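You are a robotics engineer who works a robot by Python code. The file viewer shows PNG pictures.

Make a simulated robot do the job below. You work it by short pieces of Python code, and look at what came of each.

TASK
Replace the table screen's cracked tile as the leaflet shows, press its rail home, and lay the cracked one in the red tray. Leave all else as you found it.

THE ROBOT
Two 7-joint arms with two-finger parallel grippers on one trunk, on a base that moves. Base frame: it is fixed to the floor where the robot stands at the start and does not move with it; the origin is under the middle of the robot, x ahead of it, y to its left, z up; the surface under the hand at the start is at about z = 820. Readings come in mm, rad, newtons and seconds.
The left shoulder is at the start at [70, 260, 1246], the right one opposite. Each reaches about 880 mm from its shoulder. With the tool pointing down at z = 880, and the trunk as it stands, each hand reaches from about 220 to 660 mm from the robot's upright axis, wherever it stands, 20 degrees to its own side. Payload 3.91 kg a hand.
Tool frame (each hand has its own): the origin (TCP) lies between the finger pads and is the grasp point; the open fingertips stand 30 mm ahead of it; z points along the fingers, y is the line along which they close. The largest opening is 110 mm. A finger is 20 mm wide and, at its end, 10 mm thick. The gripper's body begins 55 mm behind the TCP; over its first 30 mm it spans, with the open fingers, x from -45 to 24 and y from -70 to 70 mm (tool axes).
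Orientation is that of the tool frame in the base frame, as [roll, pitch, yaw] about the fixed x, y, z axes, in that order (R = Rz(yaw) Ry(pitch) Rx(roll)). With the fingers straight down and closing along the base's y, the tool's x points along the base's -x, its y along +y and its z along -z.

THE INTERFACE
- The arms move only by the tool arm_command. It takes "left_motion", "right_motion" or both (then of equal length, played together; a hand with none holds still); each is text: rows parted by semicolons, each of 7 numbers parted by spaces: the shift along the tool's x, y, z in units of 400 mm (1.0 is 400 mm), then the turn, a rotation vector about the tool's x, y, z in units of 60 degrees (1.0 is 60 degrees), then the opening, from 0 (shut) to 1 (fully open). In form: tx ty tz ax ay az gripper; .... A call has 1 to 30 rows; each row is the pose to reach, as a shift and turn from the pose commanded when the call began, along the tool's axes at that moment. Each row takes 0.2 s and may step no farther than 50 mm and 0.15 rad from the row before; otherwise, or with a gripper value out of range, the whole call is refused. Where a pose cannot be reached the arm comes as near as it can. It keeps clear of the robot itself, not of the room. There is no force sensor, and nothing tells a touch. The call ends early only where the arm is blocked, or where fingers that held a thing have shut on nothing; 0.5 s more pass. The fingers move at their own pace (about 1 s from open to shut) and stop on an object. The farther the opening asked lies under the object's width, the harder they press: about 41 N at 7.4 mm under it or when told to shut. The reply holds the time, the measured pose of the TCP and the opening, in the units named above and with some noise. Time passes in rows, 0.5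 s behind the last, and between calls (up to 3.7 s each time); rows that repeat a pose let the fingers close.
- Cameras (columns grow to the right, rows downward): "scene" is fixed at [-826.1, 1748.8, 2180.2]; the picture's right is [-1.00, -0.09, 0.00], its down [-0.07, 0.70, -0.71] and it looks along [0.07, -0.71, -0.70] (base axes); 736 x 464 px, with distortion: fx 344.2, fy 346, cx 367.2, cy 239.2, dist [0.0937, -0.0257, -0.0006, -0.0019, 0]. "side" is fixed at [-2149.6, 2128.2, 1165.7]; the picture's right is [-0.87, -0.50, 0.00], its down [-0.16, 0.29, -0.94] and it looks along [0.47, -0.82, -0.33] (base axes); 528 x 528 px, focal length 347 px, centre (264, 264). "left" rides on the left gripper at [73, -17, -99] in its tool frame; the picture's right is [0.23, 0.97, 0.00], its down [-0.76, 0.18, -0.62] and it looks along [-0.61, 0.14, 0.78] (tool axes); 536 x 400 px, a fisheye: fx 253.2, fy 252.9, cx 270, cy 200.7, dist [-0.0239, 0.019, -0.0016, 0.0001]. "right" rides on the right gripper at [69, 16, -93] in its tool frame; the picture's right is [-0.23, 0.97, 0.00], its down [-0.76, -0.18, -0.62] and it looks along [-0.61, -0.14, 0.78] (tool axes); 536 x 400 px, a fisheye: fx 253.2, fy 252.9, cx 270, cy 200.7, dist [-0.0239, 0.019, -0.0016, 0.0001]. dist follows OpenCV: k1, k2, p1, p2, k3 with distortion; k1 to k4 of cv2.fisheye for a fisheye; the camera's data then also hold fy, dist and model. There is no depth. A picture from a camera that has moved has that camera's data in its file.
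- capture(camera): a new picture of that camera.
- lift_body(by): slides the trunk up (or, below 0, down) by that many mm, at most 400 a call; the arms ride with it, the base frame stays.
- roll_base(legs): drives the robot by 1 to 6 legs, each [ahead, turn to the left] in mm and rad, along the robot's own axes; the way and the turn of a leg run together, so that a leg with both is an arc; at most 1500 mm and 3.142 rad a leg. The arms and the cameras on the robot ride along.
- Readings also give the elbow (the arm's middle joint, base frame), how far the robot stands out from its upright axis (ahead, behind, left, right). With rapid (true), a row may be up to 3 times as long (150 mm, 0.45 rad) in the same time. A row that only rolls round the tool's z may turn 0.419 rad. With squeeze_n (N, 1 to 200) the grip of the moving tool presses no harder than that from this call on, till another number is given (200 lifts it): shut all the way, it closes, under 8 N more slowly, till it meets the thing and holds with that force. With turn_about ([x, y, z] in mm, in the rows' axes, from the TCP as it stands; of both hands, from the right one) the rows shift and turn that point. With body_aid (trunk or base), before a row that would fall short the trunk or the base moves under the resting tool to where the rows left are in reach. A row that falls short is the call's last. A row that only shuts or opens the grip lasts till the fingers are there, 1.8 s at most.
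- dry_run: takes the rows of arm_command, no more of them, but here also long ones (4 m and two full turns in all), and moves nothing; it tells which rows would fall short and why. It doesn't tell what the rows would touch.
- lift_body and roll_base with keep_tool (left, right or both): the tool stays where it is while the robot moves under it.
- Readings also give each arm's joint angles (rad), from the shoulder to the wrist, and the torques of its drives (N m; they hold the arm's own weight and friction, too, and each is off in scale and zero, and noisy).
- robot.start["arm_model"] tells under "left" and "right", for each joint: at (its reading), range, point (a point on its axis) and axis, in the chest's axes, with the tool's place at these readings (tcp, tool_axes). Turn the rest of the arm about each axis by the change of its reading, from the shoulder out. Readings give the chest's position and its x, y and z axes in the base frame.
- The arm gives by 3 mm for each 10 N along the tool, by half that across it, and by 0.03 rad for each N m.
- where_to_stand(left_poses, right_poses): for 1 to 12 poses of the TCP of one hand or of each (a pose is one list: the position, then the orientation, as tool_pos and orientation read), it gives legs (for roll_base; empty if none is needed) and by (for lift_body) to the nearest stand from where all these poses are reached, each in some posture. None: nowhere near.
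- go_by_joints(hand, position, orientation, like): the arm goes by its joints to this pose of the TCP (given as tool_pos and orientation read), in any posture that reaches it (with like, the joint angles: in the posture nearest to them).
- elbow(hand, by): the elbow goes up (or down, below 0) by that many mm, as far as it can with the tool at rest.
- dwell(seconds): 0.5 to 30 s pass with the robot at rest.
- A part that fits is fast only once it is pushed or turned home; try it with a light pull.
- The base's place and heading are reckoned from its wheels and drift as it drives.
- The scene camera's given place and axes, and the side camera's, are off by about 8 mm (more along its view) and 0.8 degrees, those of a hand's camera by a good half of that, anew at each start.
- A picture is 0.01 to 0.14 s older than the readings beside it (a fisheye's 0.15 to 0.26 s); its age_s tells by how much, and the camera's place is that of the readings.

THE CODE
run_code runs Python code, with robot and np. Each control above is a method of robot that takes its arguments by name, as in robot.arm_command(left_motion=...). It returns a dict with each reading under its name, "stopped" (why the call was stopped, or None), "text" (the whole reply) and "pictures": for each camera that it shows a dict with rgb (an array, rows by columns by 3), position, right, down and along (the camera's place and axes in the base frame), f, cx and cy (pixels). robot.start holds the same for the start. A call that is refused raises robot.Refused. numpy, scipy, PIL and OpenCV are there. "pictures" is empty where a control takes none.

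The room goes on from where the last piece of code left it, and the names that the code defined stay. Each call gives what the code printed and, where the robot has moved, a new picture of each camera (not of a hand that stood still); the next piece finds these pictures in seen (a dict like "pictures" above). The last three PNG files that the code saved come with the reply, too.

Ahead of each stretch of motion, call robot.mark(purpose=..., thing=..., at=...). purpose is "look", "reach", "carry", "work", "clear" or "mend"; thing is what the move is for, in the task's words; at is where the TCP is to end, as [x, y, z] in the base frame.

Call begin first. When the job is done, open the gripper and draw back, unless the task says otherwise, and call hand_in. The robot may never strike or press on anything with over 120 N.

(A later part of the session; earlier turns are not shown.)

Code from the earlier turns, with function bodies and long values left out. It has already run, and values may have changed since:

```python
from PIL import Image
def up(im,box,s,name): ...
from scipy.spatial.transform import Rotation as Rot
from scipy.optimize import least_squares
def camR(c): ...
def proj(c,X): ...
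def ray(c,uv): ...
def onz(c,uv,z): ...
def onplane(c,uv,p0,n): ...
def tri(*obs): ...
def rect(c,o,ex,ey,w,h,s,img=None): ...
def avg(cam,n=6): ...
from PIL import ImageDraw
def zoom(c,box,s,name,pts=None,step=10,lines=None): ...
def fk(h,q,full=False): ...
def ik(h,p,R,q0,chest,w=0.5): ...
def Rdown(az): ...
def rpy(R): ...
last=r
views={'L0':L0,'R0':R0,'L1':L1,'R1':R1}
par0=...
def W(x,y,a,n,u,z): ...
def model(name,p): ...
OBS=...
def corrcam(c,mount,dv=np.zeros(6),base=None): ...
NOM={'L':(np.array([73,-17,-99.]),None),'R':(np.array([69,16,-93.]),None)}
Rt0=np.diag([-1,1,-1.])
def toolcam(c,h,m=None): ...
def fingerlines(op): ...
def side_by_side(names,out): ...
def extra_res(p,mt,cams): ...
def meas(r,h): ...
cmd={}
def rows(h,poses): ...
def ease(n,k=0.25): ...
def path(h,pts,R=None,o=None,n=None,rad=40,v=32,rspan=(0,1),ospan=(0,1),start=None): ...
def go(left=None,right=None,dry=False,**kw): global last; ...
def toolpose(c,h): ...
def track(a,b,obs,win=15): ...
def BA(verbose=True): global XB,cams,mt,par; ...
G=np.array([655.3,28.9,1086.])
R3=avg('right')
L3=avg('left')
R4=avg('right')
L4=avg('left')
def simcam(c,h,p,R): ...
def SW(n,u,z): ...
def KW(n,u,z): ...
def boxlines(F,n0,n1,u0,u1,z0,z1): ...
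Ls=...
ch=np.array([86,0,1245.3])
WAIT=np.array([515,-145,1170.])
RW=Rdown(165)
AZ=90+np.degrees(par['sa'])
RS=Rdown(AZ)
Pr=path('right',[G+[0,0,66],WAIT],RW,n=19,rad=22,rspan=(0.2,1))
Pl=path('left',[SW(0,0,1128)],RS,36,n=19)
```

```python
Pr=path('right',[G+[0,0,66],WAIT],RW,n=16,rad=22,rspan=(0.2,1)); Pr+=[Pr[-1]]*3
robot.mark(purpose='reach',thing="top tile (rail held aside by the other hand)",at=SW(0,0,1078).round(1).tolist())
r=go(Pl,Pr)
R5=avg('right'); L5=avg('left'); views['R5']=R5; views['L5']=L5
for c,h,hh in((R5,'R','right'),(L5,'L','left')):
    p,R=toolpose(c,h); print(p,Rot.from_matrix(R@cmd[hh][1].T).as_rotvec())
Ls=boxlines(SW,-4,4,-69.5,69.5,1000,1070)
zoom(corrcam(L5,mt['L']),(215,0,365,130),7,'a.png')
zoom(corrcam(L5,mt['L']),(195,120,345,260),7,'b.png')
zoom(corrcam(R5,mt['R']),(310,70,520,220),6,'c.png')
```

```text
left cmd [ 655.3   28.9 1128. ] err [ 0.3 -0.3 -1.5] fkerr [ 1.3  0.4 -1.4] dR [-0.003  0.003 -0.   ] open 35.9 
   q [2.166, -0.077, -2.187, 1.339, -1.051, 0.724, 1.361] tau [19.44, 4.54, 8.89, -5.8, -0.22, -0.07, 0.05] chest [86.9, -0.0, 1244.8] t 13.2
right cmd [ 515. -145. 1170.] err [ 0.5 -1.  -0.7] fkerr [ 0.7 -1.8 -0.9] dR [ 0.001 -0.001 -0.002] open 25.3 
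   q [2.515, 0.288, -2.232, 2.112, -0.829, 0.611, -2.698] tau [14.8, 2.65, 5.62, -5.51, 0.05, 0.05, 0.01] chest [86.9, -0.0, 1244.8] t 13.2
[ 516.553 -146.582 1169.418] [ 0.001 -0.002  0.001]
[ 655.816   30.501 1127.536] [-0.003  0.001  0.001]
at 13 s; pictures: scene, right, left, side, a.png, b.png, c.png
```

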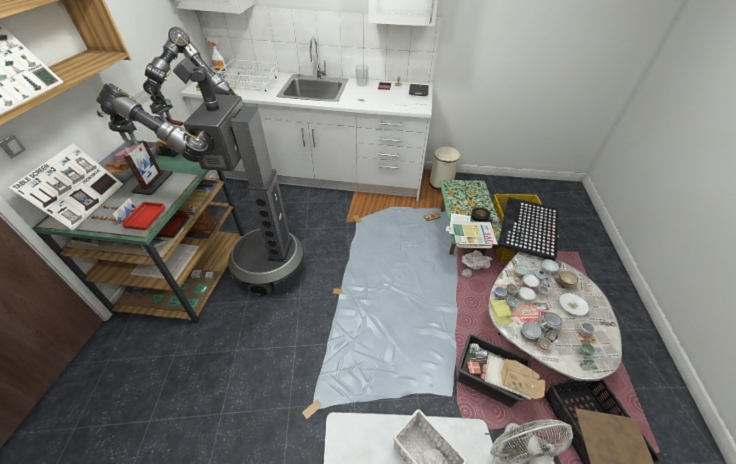

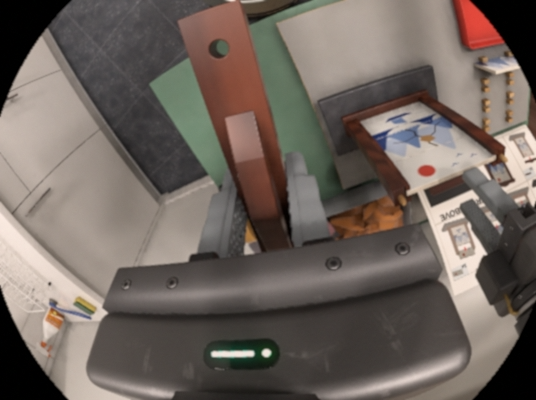

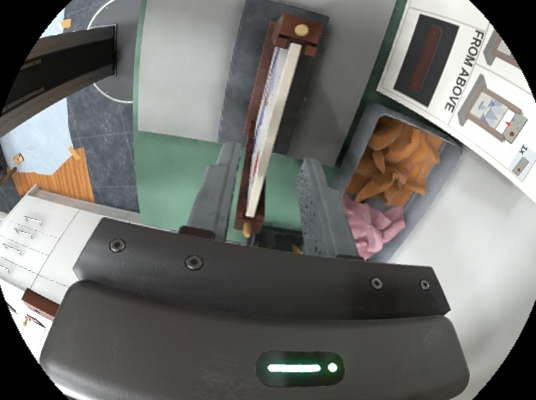

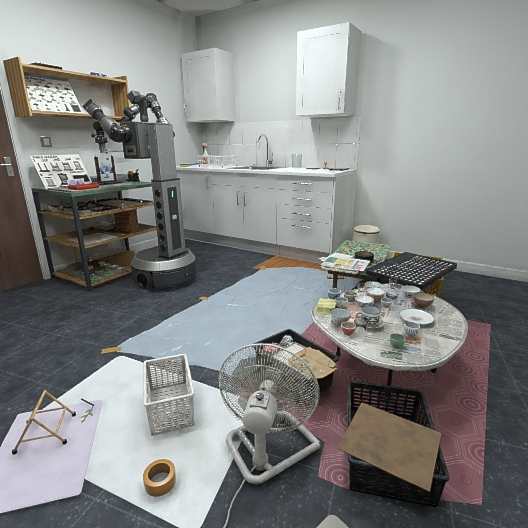

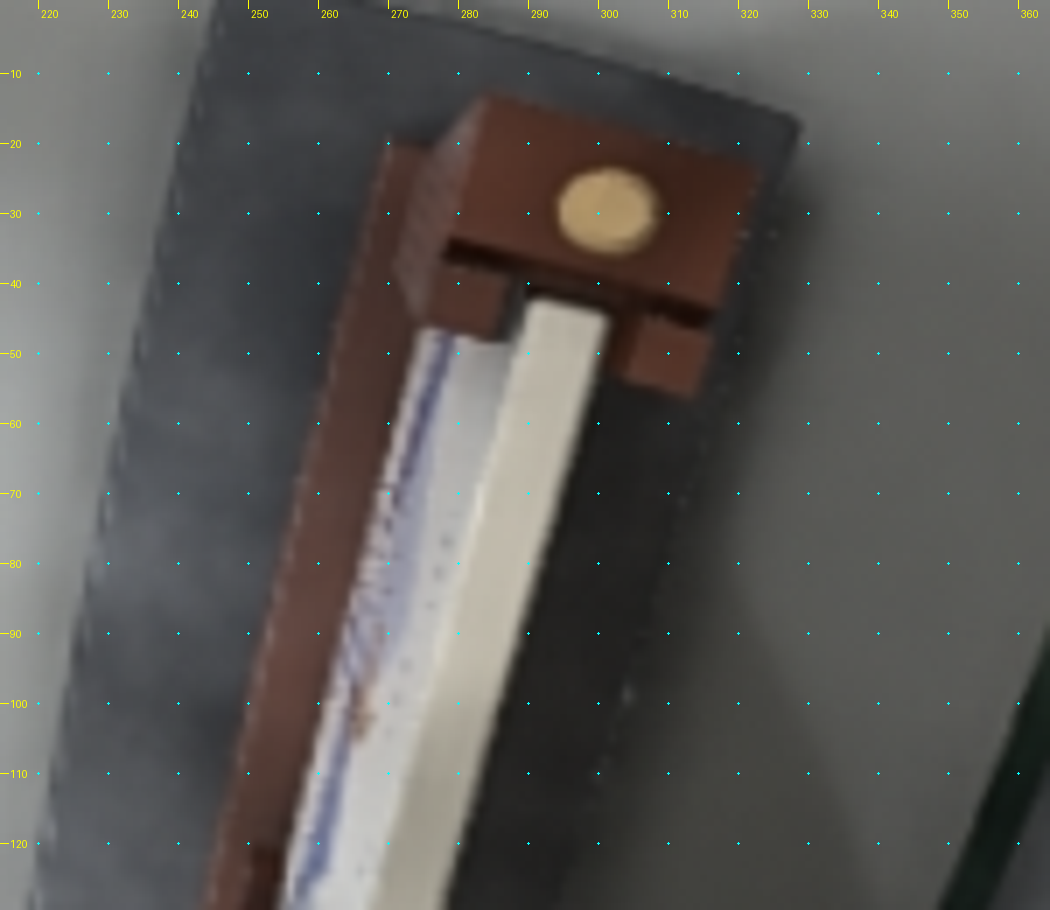

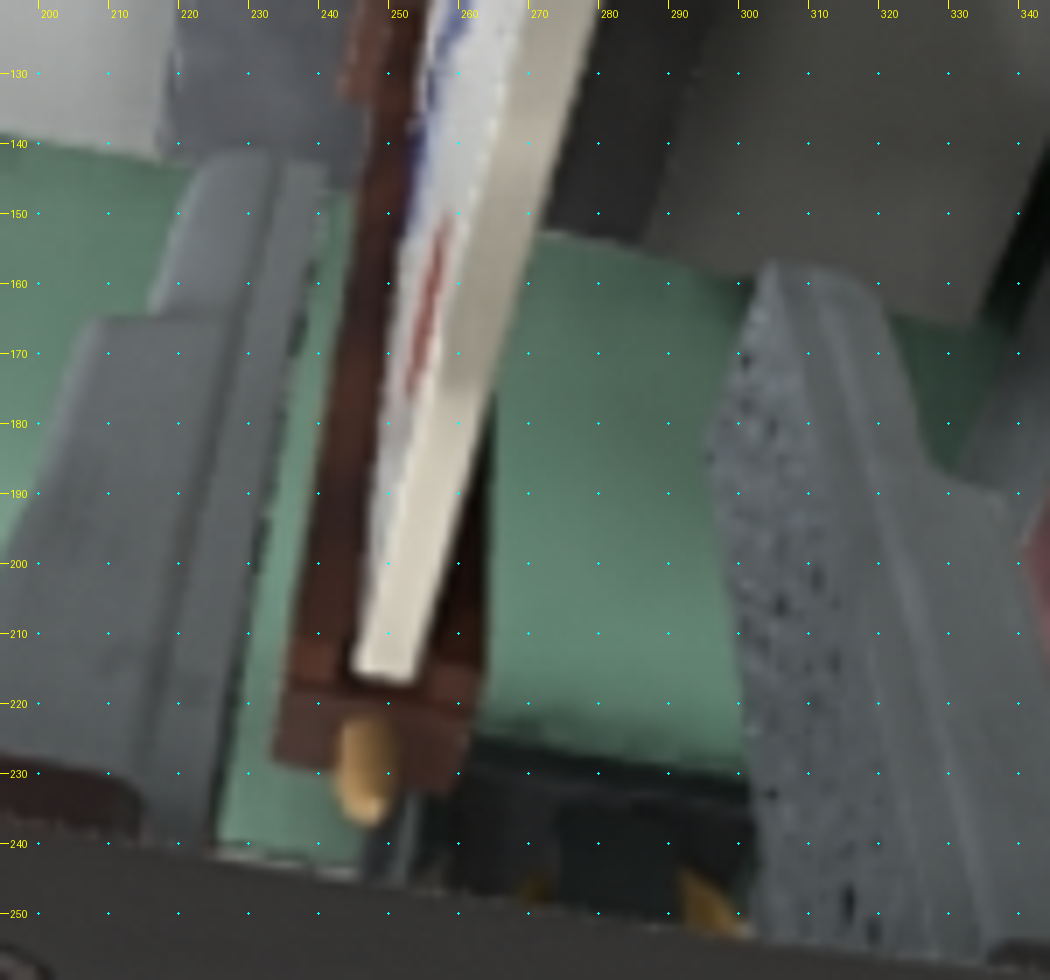

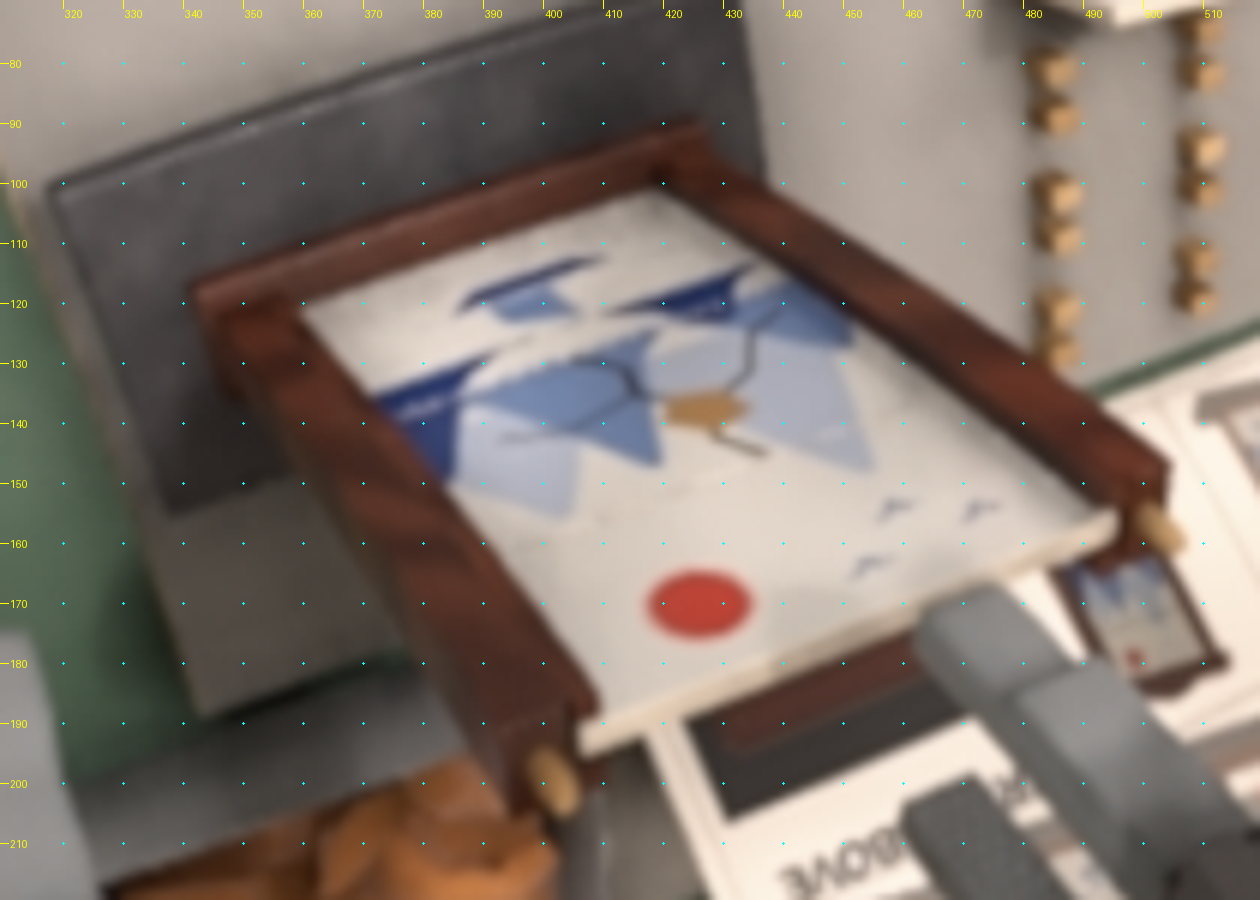

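```python
par0.update(qn=12,qo=86,qi=71,qz=1070,dz=1083,an=0,au=0,aa=0,az=1068)
def extra_model(name,p):
    S=lambda n,u,z:W(p['sx'],p['sy'],p['sa'],n,u,z)
    k=name.split('_'); sg={'N':-1,'F':1,'L':1,'R':-1,'M':0}
    if k[0]=='po': return S(sg[k[1][0]]*p['qn'],sg[k[1][1]]*p['qo'],p['qz'])
    if k[0]=='pi': return S(sg[k[1][0]]*p['qn'],sg[k[1][1]]*p['qi'],p['qz'])
    if k[0]=='do': return S(0,sg[k[1]]*p['hu'],p['dz'])
    if k[0]=='tt': u=sg[k[1][1]]*p['tu']; return S(p['an']+sg[k[1][0]]*p['tn']-p['aa']*u,p['au']+u,p['az'])
OBS['L5']={'po_NL':(283.5,12.3),'po_FL':(323.3,23.2),'pi_NL':(278.2,33.3),'pi_FL':(317,43.5),'do_L':(302,29.4),'tt_NL':(289.7,41.8),'tt_FL':(301.7,44.7),'tt_NR':(244.7,215.7),'tt_FR':(253.3,217.3),'po_NR':(233.3,228.3),'po_FR':(259,233),'do_R':(247,235.7),'pl_FL':(329.3,17),'pl_NR':(218,142.7),'si_NL':(270.3,19.3),'si_NR':(243,133.5)}
OBS['R5']={'pl_NR':(317.5,102.3),'pl_FR':(337.5,155.5),'si_NR':(341.3,119),'si_NL':(427.5,91.5),'f_1':(420,147.5),'f_2':(455.3,148.3),'f_3':(427,138),'f_4':(437.3,145.3),'f_5':(426,170),'f_6':(458,152.7),'f_7':(472,153),'f_8':(454,162.5),'tt_NR':(406.3,190),'tt_FR':(406.3,195.7),'tt_NL':(495.7,153.7),'tt_FL':(495.5,157.5),'do_R':(403.3,202.9),'do_L':(505.3,159.9),
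'pg_2RN':(486.3,81.5),'pg_2RF':(486.7,89.3),'pg_3RN':(487,102.3),'pg_3RF':(487.2,109.7),'pg_4RN':(487,122),'pg_4RF':(486.7,128.8),'pg_2LF':(511,82),'pg_3LN':(511.3,94.5),'pg_3LF':(511,101.5),'pg_4LN':(510,113),'pg_4LF':(509.5,119.5)}
BA()
def toS(X):
    d=np.array(X)-[par['sx'],par['sy'],0]; a=par['sa']; return np.array([d[0]*np.cos(a)+d[1]*np.sin(a),-d[0]*np.sin(a)+d[1]*np.cos(a),d[2]])
def toK(X):
    d=np.array(X)-[par['kx'],par['ky'],0]; a=par['ka']; return np.array([d[0]*np.cos(a)+d[1]*np.sin(a),-d[0]*np.sin(a)+d[1]*np.cos(a),d[2]])
def truetool(c,h):
    t=toolcam(c,h); R=camR(c).T@camR(t); return c['position']-R@t['position'],R
p,R=truetool(cams['L5'],'L'); print('left tool',p,toS(p),Rot.from_matrix(R@Rdown(90+np.degrees(par['sa'])).T).as_rotvec())
for uv in [(286,48.3),(303.5,54),(274.8,46),(313.7,56.5)]: print(toS(onz(cams['L5'],uv,1062)))
nS=SW(1,0,0)-SW(0,0,0)
for v,uv in [('L0',(20,153.5)),('L0',(45,159.7)),('L0',(66,130.5)),('L0',(72,113.8)),('R5',(378,138)),('R5',(422,151.7)),('R5',(448,141.5)),('R5',(390,110))]: print(v,toS(onplane(cams[v],uv,SW(-par['tn'],0,0),nS)))
t=toolcam(L5,'L'); print(proj(t,[[9.4,-18,29.6],[9.4,18,29.6],[-9.4,18,29.6]]))
```

```text
sx=655.4±0.5  sy=28.9±0.5  sa=-0.0587±0.0019  pn=58.2±0.3  pu=118.3±0.4  pz=847.9±1.5  sn=18.8±0.3  su=89.9±0.3  sz=860.7±1.5  rn=12.5±0.1  ru=96.6±0.3  rz1=1085.2±1.0  rz0=1070.3±1.1  hu=79.0±0.3  tn=3.7±0.1  cn=6.2±0.2  cu0=49.3±0.3  cu1=3.6±0.7  cz=1099.4±1.2  kx=637.6±0.7  ky=339.2±0.9  ka=-0.0583±0.0024  kp=49.8±0.2  kg=9.4±0.1  ku=44.7±0.2  kz=846.7±1.7  tx=638.0±0.7  ty=339.2±0.9  ta=-0.0524±0.0038  tu=69.6±0.3  tz=901.2±1.6  qn=11.9±0.2  qo=87.2±0.5  qi=73.6±0.4  qz=1067.5±1.3  dz=1080.7±1.1  an=-0.5±0.2  au=0.6±0.3  aa=-0.0004±0.0028  az=1068.3±1.1
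mounts {'L': array([-1.192,  0.09 ,  0.665,  0.001,  0.009, -0.001]), 'R': array([  1.343,  -1.533, -15.434,   0.005,   0.008,   0.001])} sd [0.254 0.521 0.71  0.001 0.002 0.001 0.258 0.527 0.721 0.002 0.002 0.001] base [ 0.713  0.014 -0.001]
L0 rms 0.27 [ 0.152  0.666 -0.02   0.    -0.     0.001] []
R0 rms 0.36 [-0.039 -0.663  0.199  0.001 -0.002 -0.001] []
L1 rms 0.21 [ 1.875 -2.316 -1.218 -0.001  0.001  0.002] []
R1 rms 0.38 [ 1.468  0.573 -0.32  -0.002  0.    -0.001] [('rt_NR', [2.1, -0.2])]
R2 rms 0.30 [-0.132  0.297  0.327  0.001 -0.     0.002] []
L2 rms 0.29 [-0.541 -0.081  0.887 -0.002  0.001 -0.001] []
L5 rms 0.34 [ 0.042 -0.656 -0.844 -0.001 -0.    -0.001] []
R5 rms 0.36 [-0.001  0.676 -0.312  0.001  0.002 -0.001] [('tt_FL', [-0.5, 1.4])]
left tool [ 655.811   29.693 1126.8  ] [   0.368    0.771 1126.8  ] [-0.005  0.    -0.001]
[  -4.586   65.139 1062.   ]
[   6.797   64.437 1062.   ]
[ -11.578   64.899 1062.   ]
[  13.388   64.706 1062.   ]
L0 [  -3.706  -60.017 1010.919]
L0 [  -3.706   -2.062 1010.266]
L0 [ -3.706 -28.636 925.555]
L0 [ -3.706 -65.548 862.822]
R5 [ -3.706 -54.976 940.004]
R5 [  -3.706  -15.812 1010.554]
R5 [  -3.706   29.604 1009.308]
R5 [ -3.706   3.434 860.558]
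[[242.179 143.945]
 [303.703 156.938]
 [294.472 182.908]]
at 13 s; pictures: none, as the robot has not moved
```

```python
uS=SW(0,1,0)-SW(0,0,0)
ims=[rect(cams[v],SW(-4,90,1090),-uS,(0,0,-1),180,250,3) for v in('L0','R5')]
TW=lambda n,u,z:W(par['tx'],par['ty'],par['ta'],n,u,z)
ims.append(np.vstack([rect(cams[v],TW(-4,90,930),-uS,(0,0,-1),180,125,3) for v in('L0','R0')]))
I=Image.fromarray(np.hstack(ims)); d=ImageDraw.Draw(I)
for z in range(850,1090,10): d.text((0,(1090-z)*3-5),'- %d'%z,fill=(255,255,0)); d.text((540,(1090-z)*3-5),'- %d'%z,fill=(255,255,0))
for z in range(810,930,10): d.text((1080,(930-z)*3-5),'- %d'%z,fill=(255,255,0)); d.text((1080,375+(930-z)*3-5),'- %d'%z,fill=(255,255,0))
I.save('a.png')
zoom(cams['R0'],(285,40,325,80),14,'t0.jpg');zoom(cams['R5'],(266,10,306,50),14,'t1.jpg');zoom(cams['L5'],(120,110,160,150),14,'t2.jpg'); side_by_side(['t0.jpg','t1.jpg','t2.jpg'],'b.png')
Image.fromarray(L5['rgb'][0:220,370:536]).rotate(90,expand=True).resize((220*5,166*5),Image.BICUBIC).save('c.png')
```

```text
at 13 s; pictures: a.png, b.png, c.png
```

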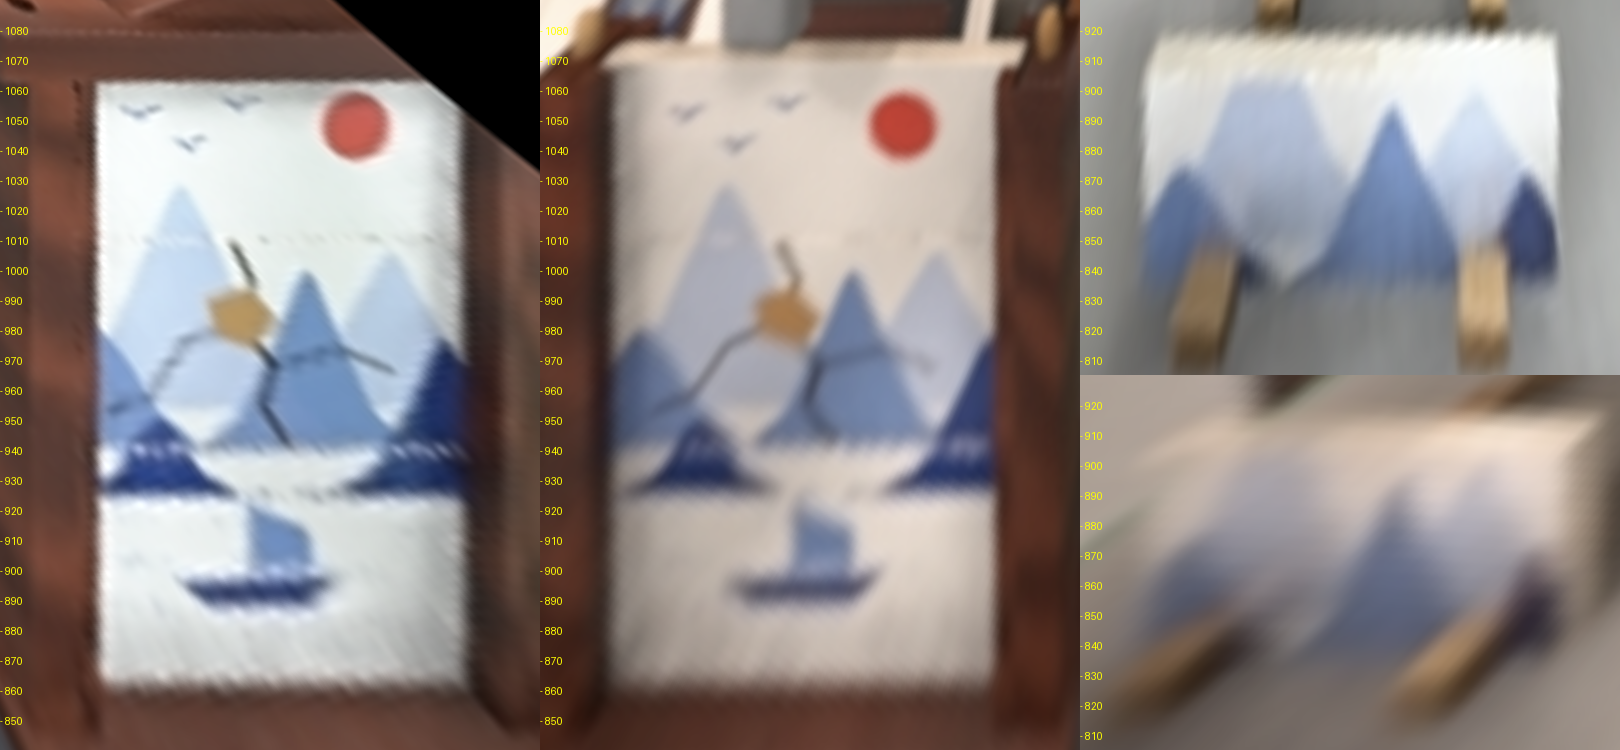

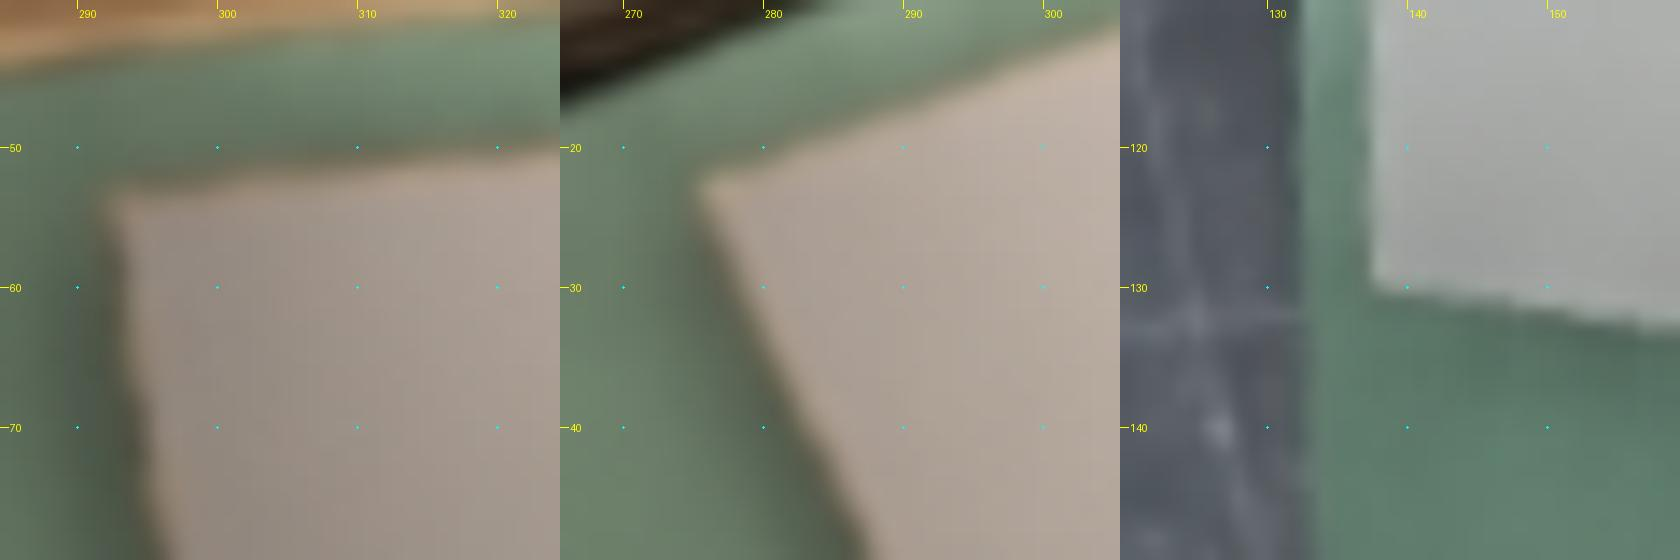

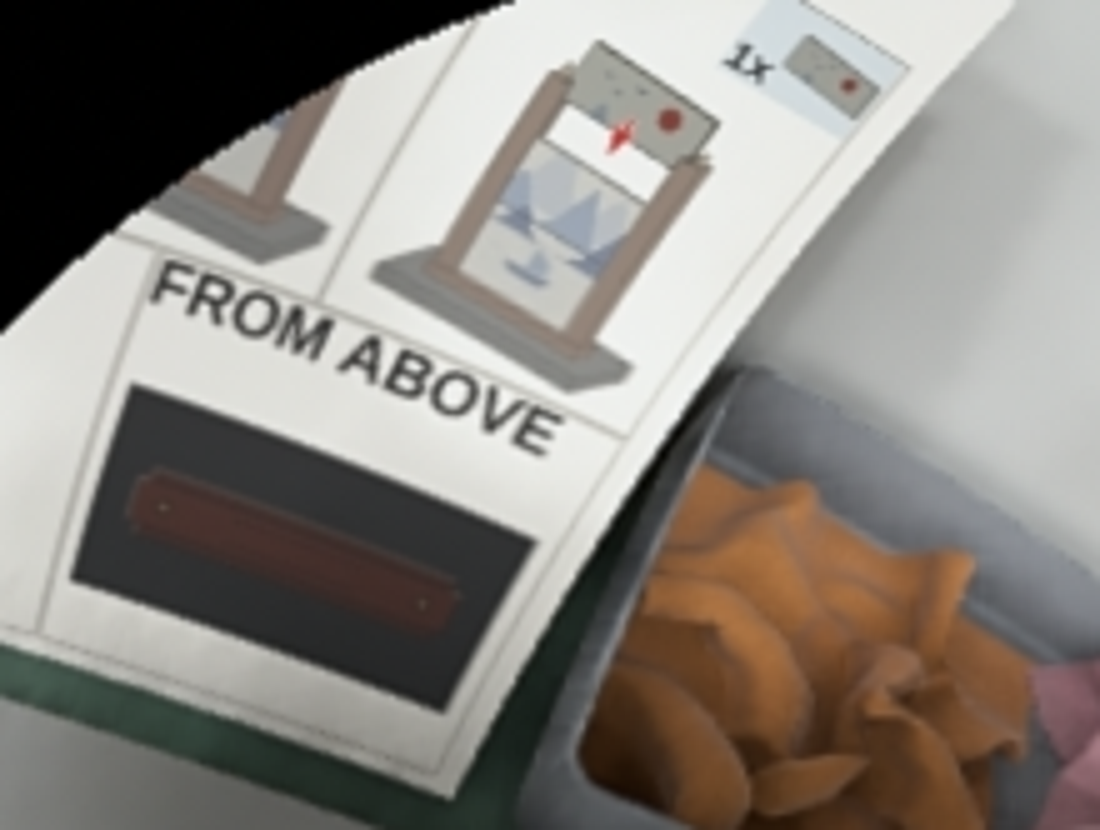

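```python
print('mat corner',tri((cams['R0'],(292,53.5)),(cams['R5'],(275.3,22.5)),(cams['L5'],(137.5,130))))
cmd['left']=(cmd['left'][0]+[0.5,0.5,-1.2],cmd['left'][1])
G1=SW(-0.1,0.3,1076)
robot.mark(purpose='reach',thing="top tile",at=G1.round(1).tolist())
Pp=path('left',[G1],o=22,n=5); Pp+=[(G1,Pp[-1][1],0)]
r=go(left=Pp,squeeze_n=28)
L6=avg('left'); R6=avg('right')
zoom(L6,(215,0,385,260),4,'t0.jpg');zoom(R6,(380,110,536,300),5,'t1.jpg'); side_by_side(['t0.jpg','t1.jpg'],'a.png')
```

```text
mat corner (array([433.792, -87.066, 829.746]), [0.3, 0.3, 0.1])
left cmd [ 655.3   29.2 1076. ] err [-0.6 -0.4  2.2] fkerr [-0.   0.3  0.6] dR [-0.003  0.003 -0.   ] open 6.4 
   q [2.086, -0.07, -2.208, 1.384, -0.988, 0.627, 1.414] tau [19.6, 2.94, 8.3, -5.49, -0.22, 0.23, -0.03] chest [86.8, -0.2, 1245.5] t 15.5
at 16 s; pictures: scene, left, side, a.png
```

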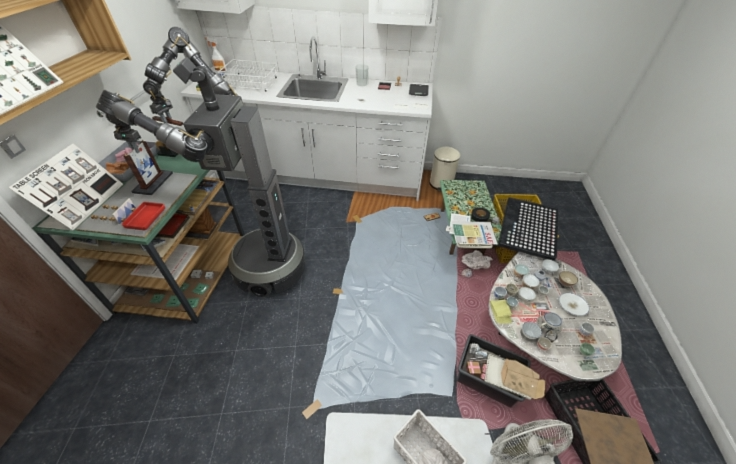

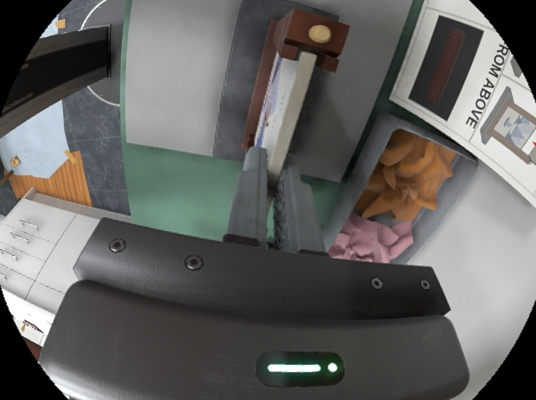

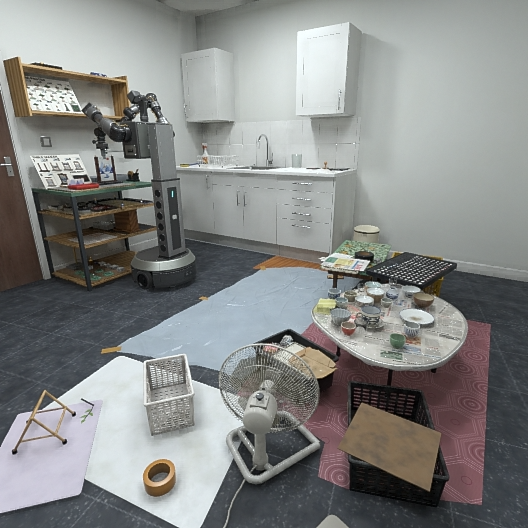

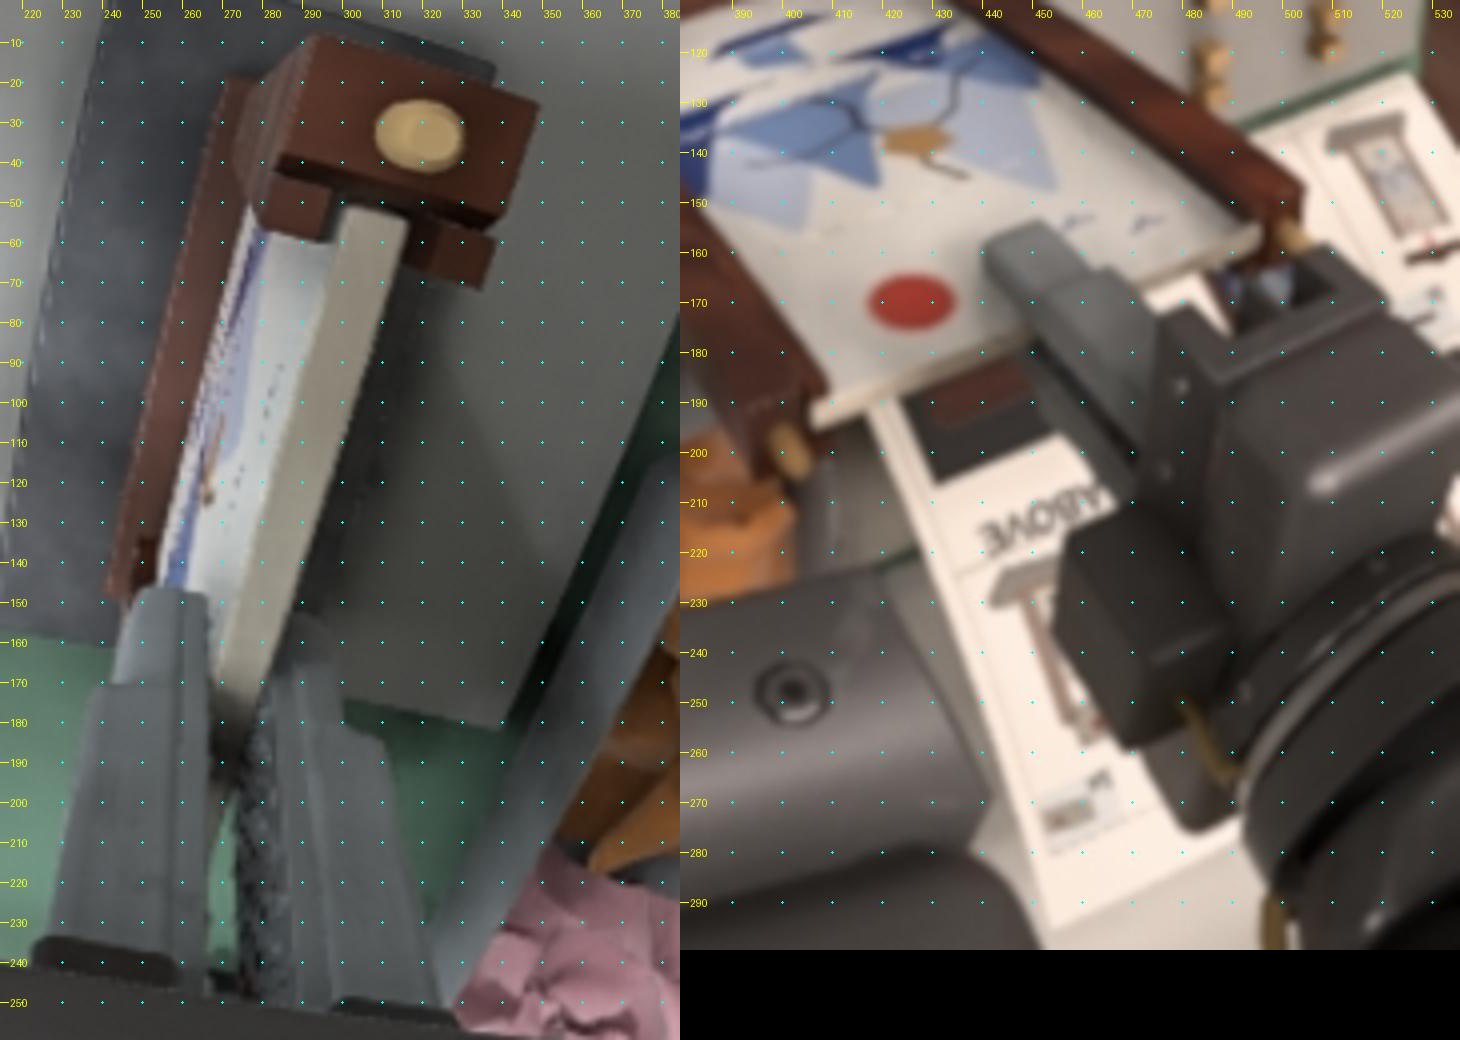

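```python
S6=avg('scene'); D6=avg('side')
def fitrot(c,obs):
    f=lambda x:(proj(corrcam(c,np.r_[0,0,0,x]),[o[0] for o in obs])-np.array([o[1] for o in obs])).ravel().tolist()+list(x/0.03)
    s=least_squares(f,np.zeros(3)); print(s.x,s.fun.round(1)); return corrcam(c,np.r_[0,0,0,s.x])
Sc=fitrot(S6,[(model('pl_NL',par),(151,193)),(model('pl_NR',par),(171.5,171)),(model('pl_FL',par),(131,191)),(model('nt_FR',par),(128.7,197.5)),(model('nt_FL',par),(112,213.5))])
Dc=fitrot(D6,[(model('f_5',par),(106.9,158.3)),(model('rt_FL',par),(92.2,154.5)),(model('rt_NR',par),(113.7,153.7)),(model('nt_FR',par),(82.8,177.7)),(model('nt_FL',par),(66.7,179))])
zoom(Dc,(0,45,170,200),7,'a.png'); zoom(Sc,(0,0,200,160),6,'b.png')
print(tri((Sc,(130,57)),(Dc,(128,118))),tri((Sc,(72,229.5)),(Dc,(45.7,188.7))),tri((Sc,(8.5,186.5)),(Dc,(29.5,154.7))))
```

```text
[-0.005  0.014 -0.001] [-0.6 -0.1  0.4 -0.1  0.2 -0.2 -0.   0.2  0.1  0.1 -0.2  0.5 -0. ]
[0.004 0.007 0.006] [ 0.3  0.1 -0.1 -0.3  0.   0.   0.1  0.1 -0.2  0.1  0.1  0.2  0.2]
(array([ 747.467, -379.981, 1408.339]), [9.3, 9.3]) (array([862.642, 466.779, 819.071]), [0.0, 0.0]) (array([1003.075,  463.646, 1086.3  ]), [0.6, 0.6])
at 16 s; pictures: a.png, b.png
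```

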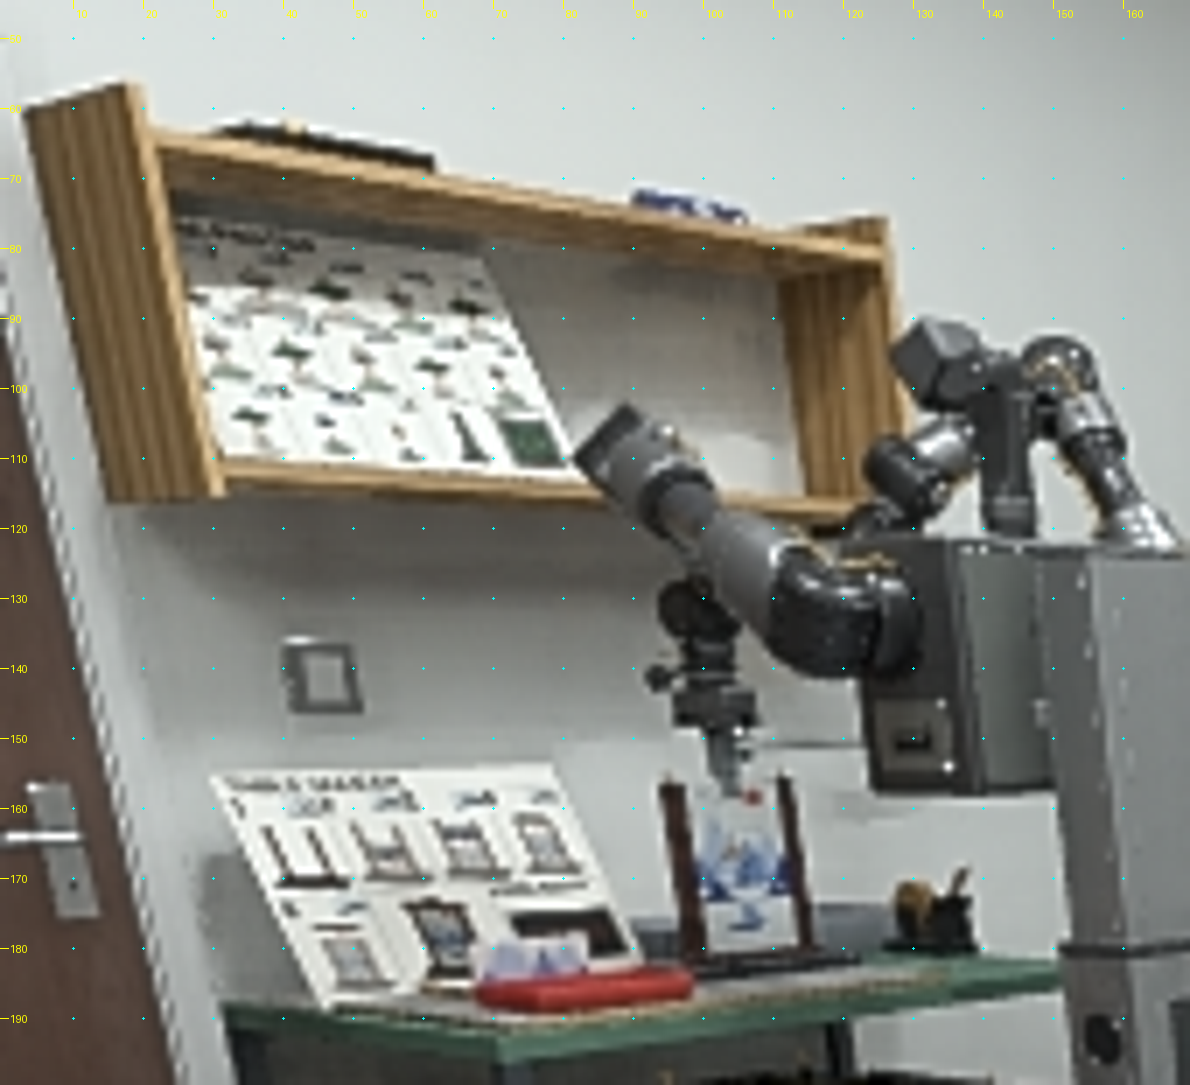

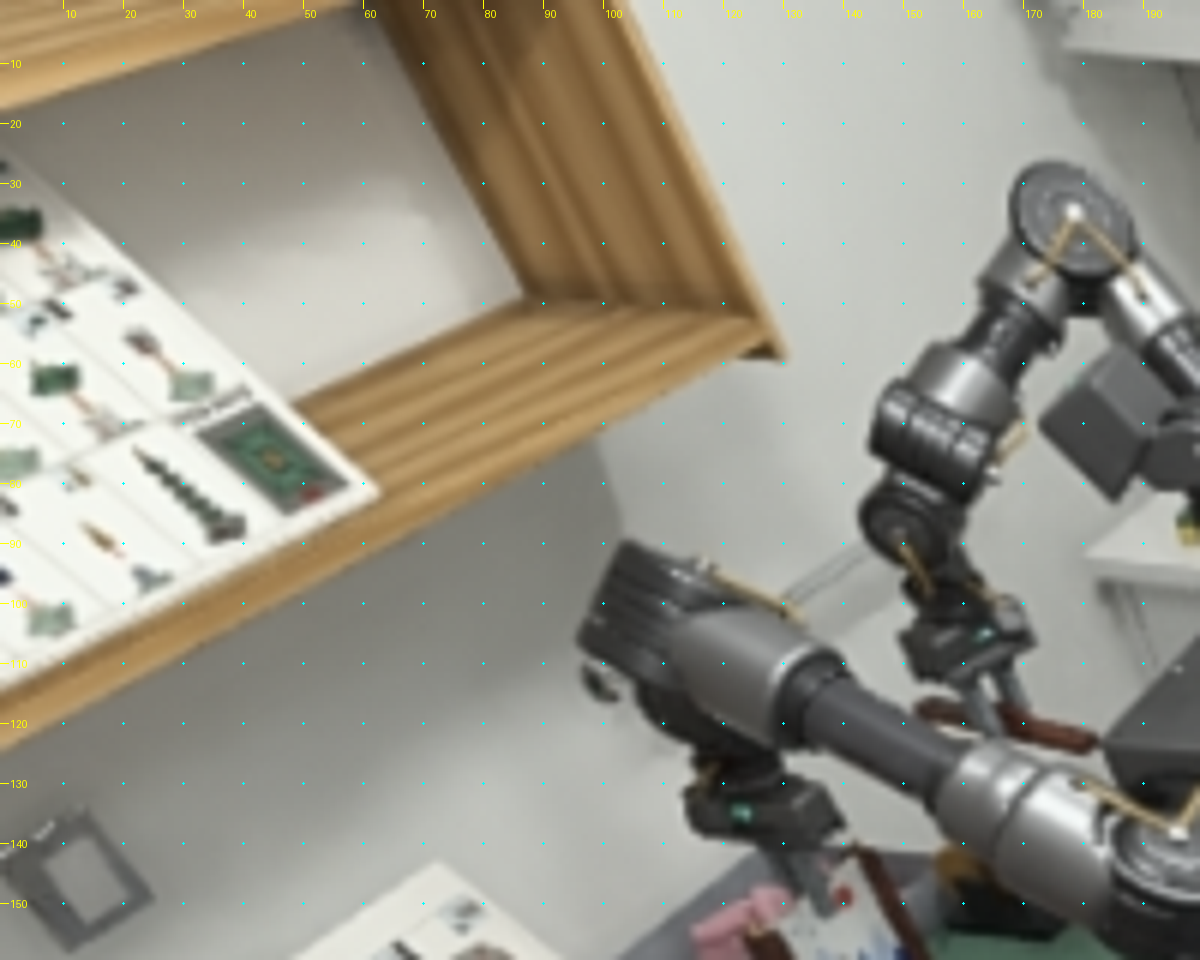

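```python
# shelf board lower front edge: plane from side camera, rays from scene camera
n=np.cross(ray(Dc,(32,113)),ray(Dc,(118,117.8)))
for uv in [(0,124.5),(60,92.5),(122,59.5)]: print(onplane(Sc,uv,Dc['position'],n))
SL2=par['kp']
P1=path('left',[G1+[0,0,62]],n=6)
P1=path('left',[G1+[0,0,102],KW(SL2-15,-120,1172),KW(SL2,0,1030),KW(SL2,0,923)],rad=[18,60,60],n=23)
q=np.array(last['left_joint angles'])
for p,R,o in P1:
    q,e=ik('left',p,R,q,ch); J=fk('left',q,True)[2]; print(p.round(0),toS(p).round(0),round(e,1),(J[3]+ch).round(0),(J[4]+ch).round(0))
go(left=P1,dry=True)
```

```text
[ 839.776  430.68  1396.084]
[ 818.568  100.067 1398.753]
[ 784.666 -368.986 1402.273]
[ 655.   29. 1082.] [  -0.    0. 1082.] 0.0 [ 490.  208. 1418.] [ 610.   25. 1335.]
[ 655.   29. 1094.] [  -0.    0. 1094.] 0.0 [ 486.  207. 1425.] [ 608.   24. 1345.]
[ 655.   29. 1111.] [  -0.    0. 1111.] 0.0 [ 481.  207. 1434.] [ 606.   23. 1360.]
[ 655.   29. 1133.] [  -0.    0. 1133.] 0.0 [ 473.  205. 1447.] [ 603.   22. 1380.]
[ 655.   29. 1161.] [  -0.    0. 1161.] 0.0 [ 463.  201. 1461.] [ 600.   20. 1404.]
[ 656.   49. 1177.] [  -0.   20. 1177.] 0.0 [ 457.  215. 1473.] [ 600.   38. 1419.]
[ 658.   80. 1176.] [  -0.   51. 1176.] 0.0 [ 456.  240. 1476.] [ 603.   67. 1420.]
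[ 660.  110. 1175.] [  -1.   81. 1175.] 0.0 [ 455.  264. 1479.] [ 607.   96. 1420.]
[ 661.  140. 1174.] [  -1.  112. 1174.] 0.0 [ 452.  287. 1481.] [ 610.  125. 1420.]
[ 663.  171. 1173.] [  -1.  142. 1173.] 0.0 [ 449.  308. 1482.] [ 613.  153. 1419.]
[ 665.  200. 1166.] [  -0.  172. 1166.] 0.0 [ 447.  328. 1479.] [ 617.  181. 1413.]
[ 668.  227. 1152.] [   1.  199. 1152.] 0.0 [ 448.  346. 1472.] [ 622.  207. 1401.]
[ 672.  250. 1132.] [   3.  222. 1132.] 0.0 [ 451.  361. 1461.] [ 628.  229. 1383.]
[ 675.  270. 1109.] [   6.  242. 1109.] 0.0 [ 456.  374. 1448.] [ 634.  249. 1362.]
[ 679.  289. 1086.] [   8.  261. 1086.] 0.0 [ 461.  385. 1434.] [ 641.  268. 1340.]
[ 682.  308. 1063.] [  10.  280. 1063.] 0.0 [ 465.  395. 1419.] [ 647.  287. 1318.]
[ 685.  323. 1036.] [  12.  295. 1036.] 0.0 [ 471.  403. 1402.] [ 652.  302. 1293.]
[ 687.  332. 1007.] [  13.  305. 1007.] 0.0 [ 477.  407. 1384.] [ 656.  312. 1266.]
[687. 336. 980.] [ 14. 308. 980.] 0.0 [ 484.  409. 1366.] [ 659.  317. 1240.]
[687. 336. 958.] [ 14. 309. 958.] 0.0 [ 489.  408. 1351.] [ 660.  319. 1218.]
[687. 336. 941.] [ 14. 309. 941.] 0.0 [ 493.  407. 1339.] [ 661.  319. 1202.]
[687. 336. 929.] [ 14. 309. 929.] 0.0 [ 496.  406. 1331.] [ 662.  320. 1191.]
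[687. 336. 923.] [ 14. 309. 923.] 0.0 [ 497.  406. 1326.] [ 663.  320. 1185.]
every row is in reach
at 16 s; pictures: scene, side
```

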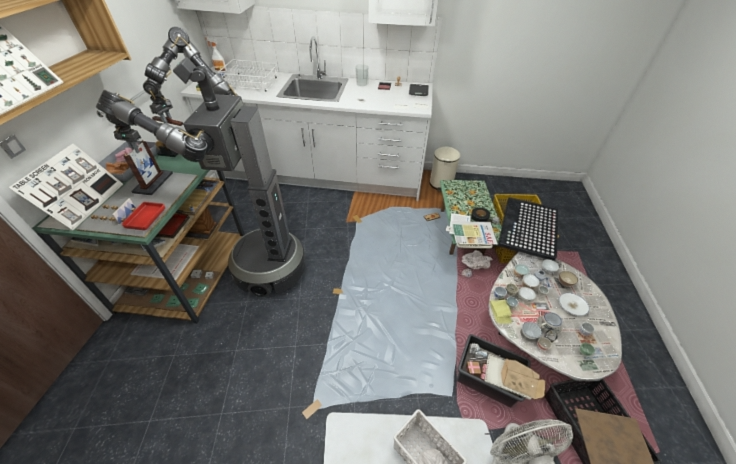

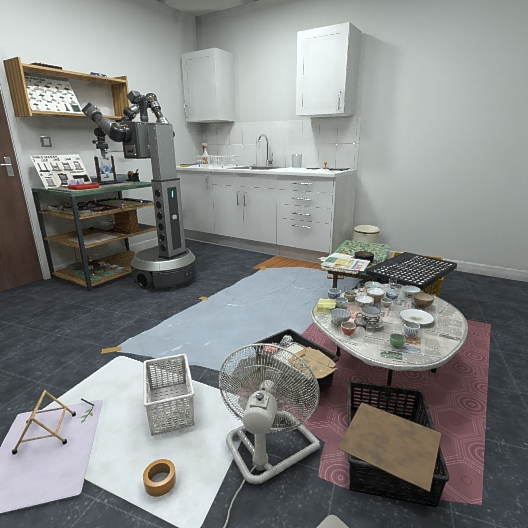

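```python
robot.mark(purpose='carry',thing="top tile",at=KW(SL2,0,897).round(1).tolist())
r=go(left=path('left',[G1+[0,0,68]],n=7))
L7=avg('left'); R7=avg('right')
zoom(L7,(215,0,385,260),4,'t0.jpg');zoom(R7,(380,110,536,300),5,'t1.jpg'); side_by_side(['t0.jpg','t1.jpg'],'a.png')
```

```text
left cmd [ 655.3   29.2 1144. ] err [-0.5 -1.   2.1] fkerr [ 0.5 -0.8  1.8] dR [-0.003  0.004 -0.   ] open 6.4 
   q [2.199, -0.082, -2.19, 1.323, -1.059, 0.768, 1.347] tau [19.87, 4.1, 8.17, -6.56, -0.25, 0.11, 0.0] chest [86.9, -0.1, 1245.5] t 17.4
at 17 s; pictures: scene, left, side, a.png
```

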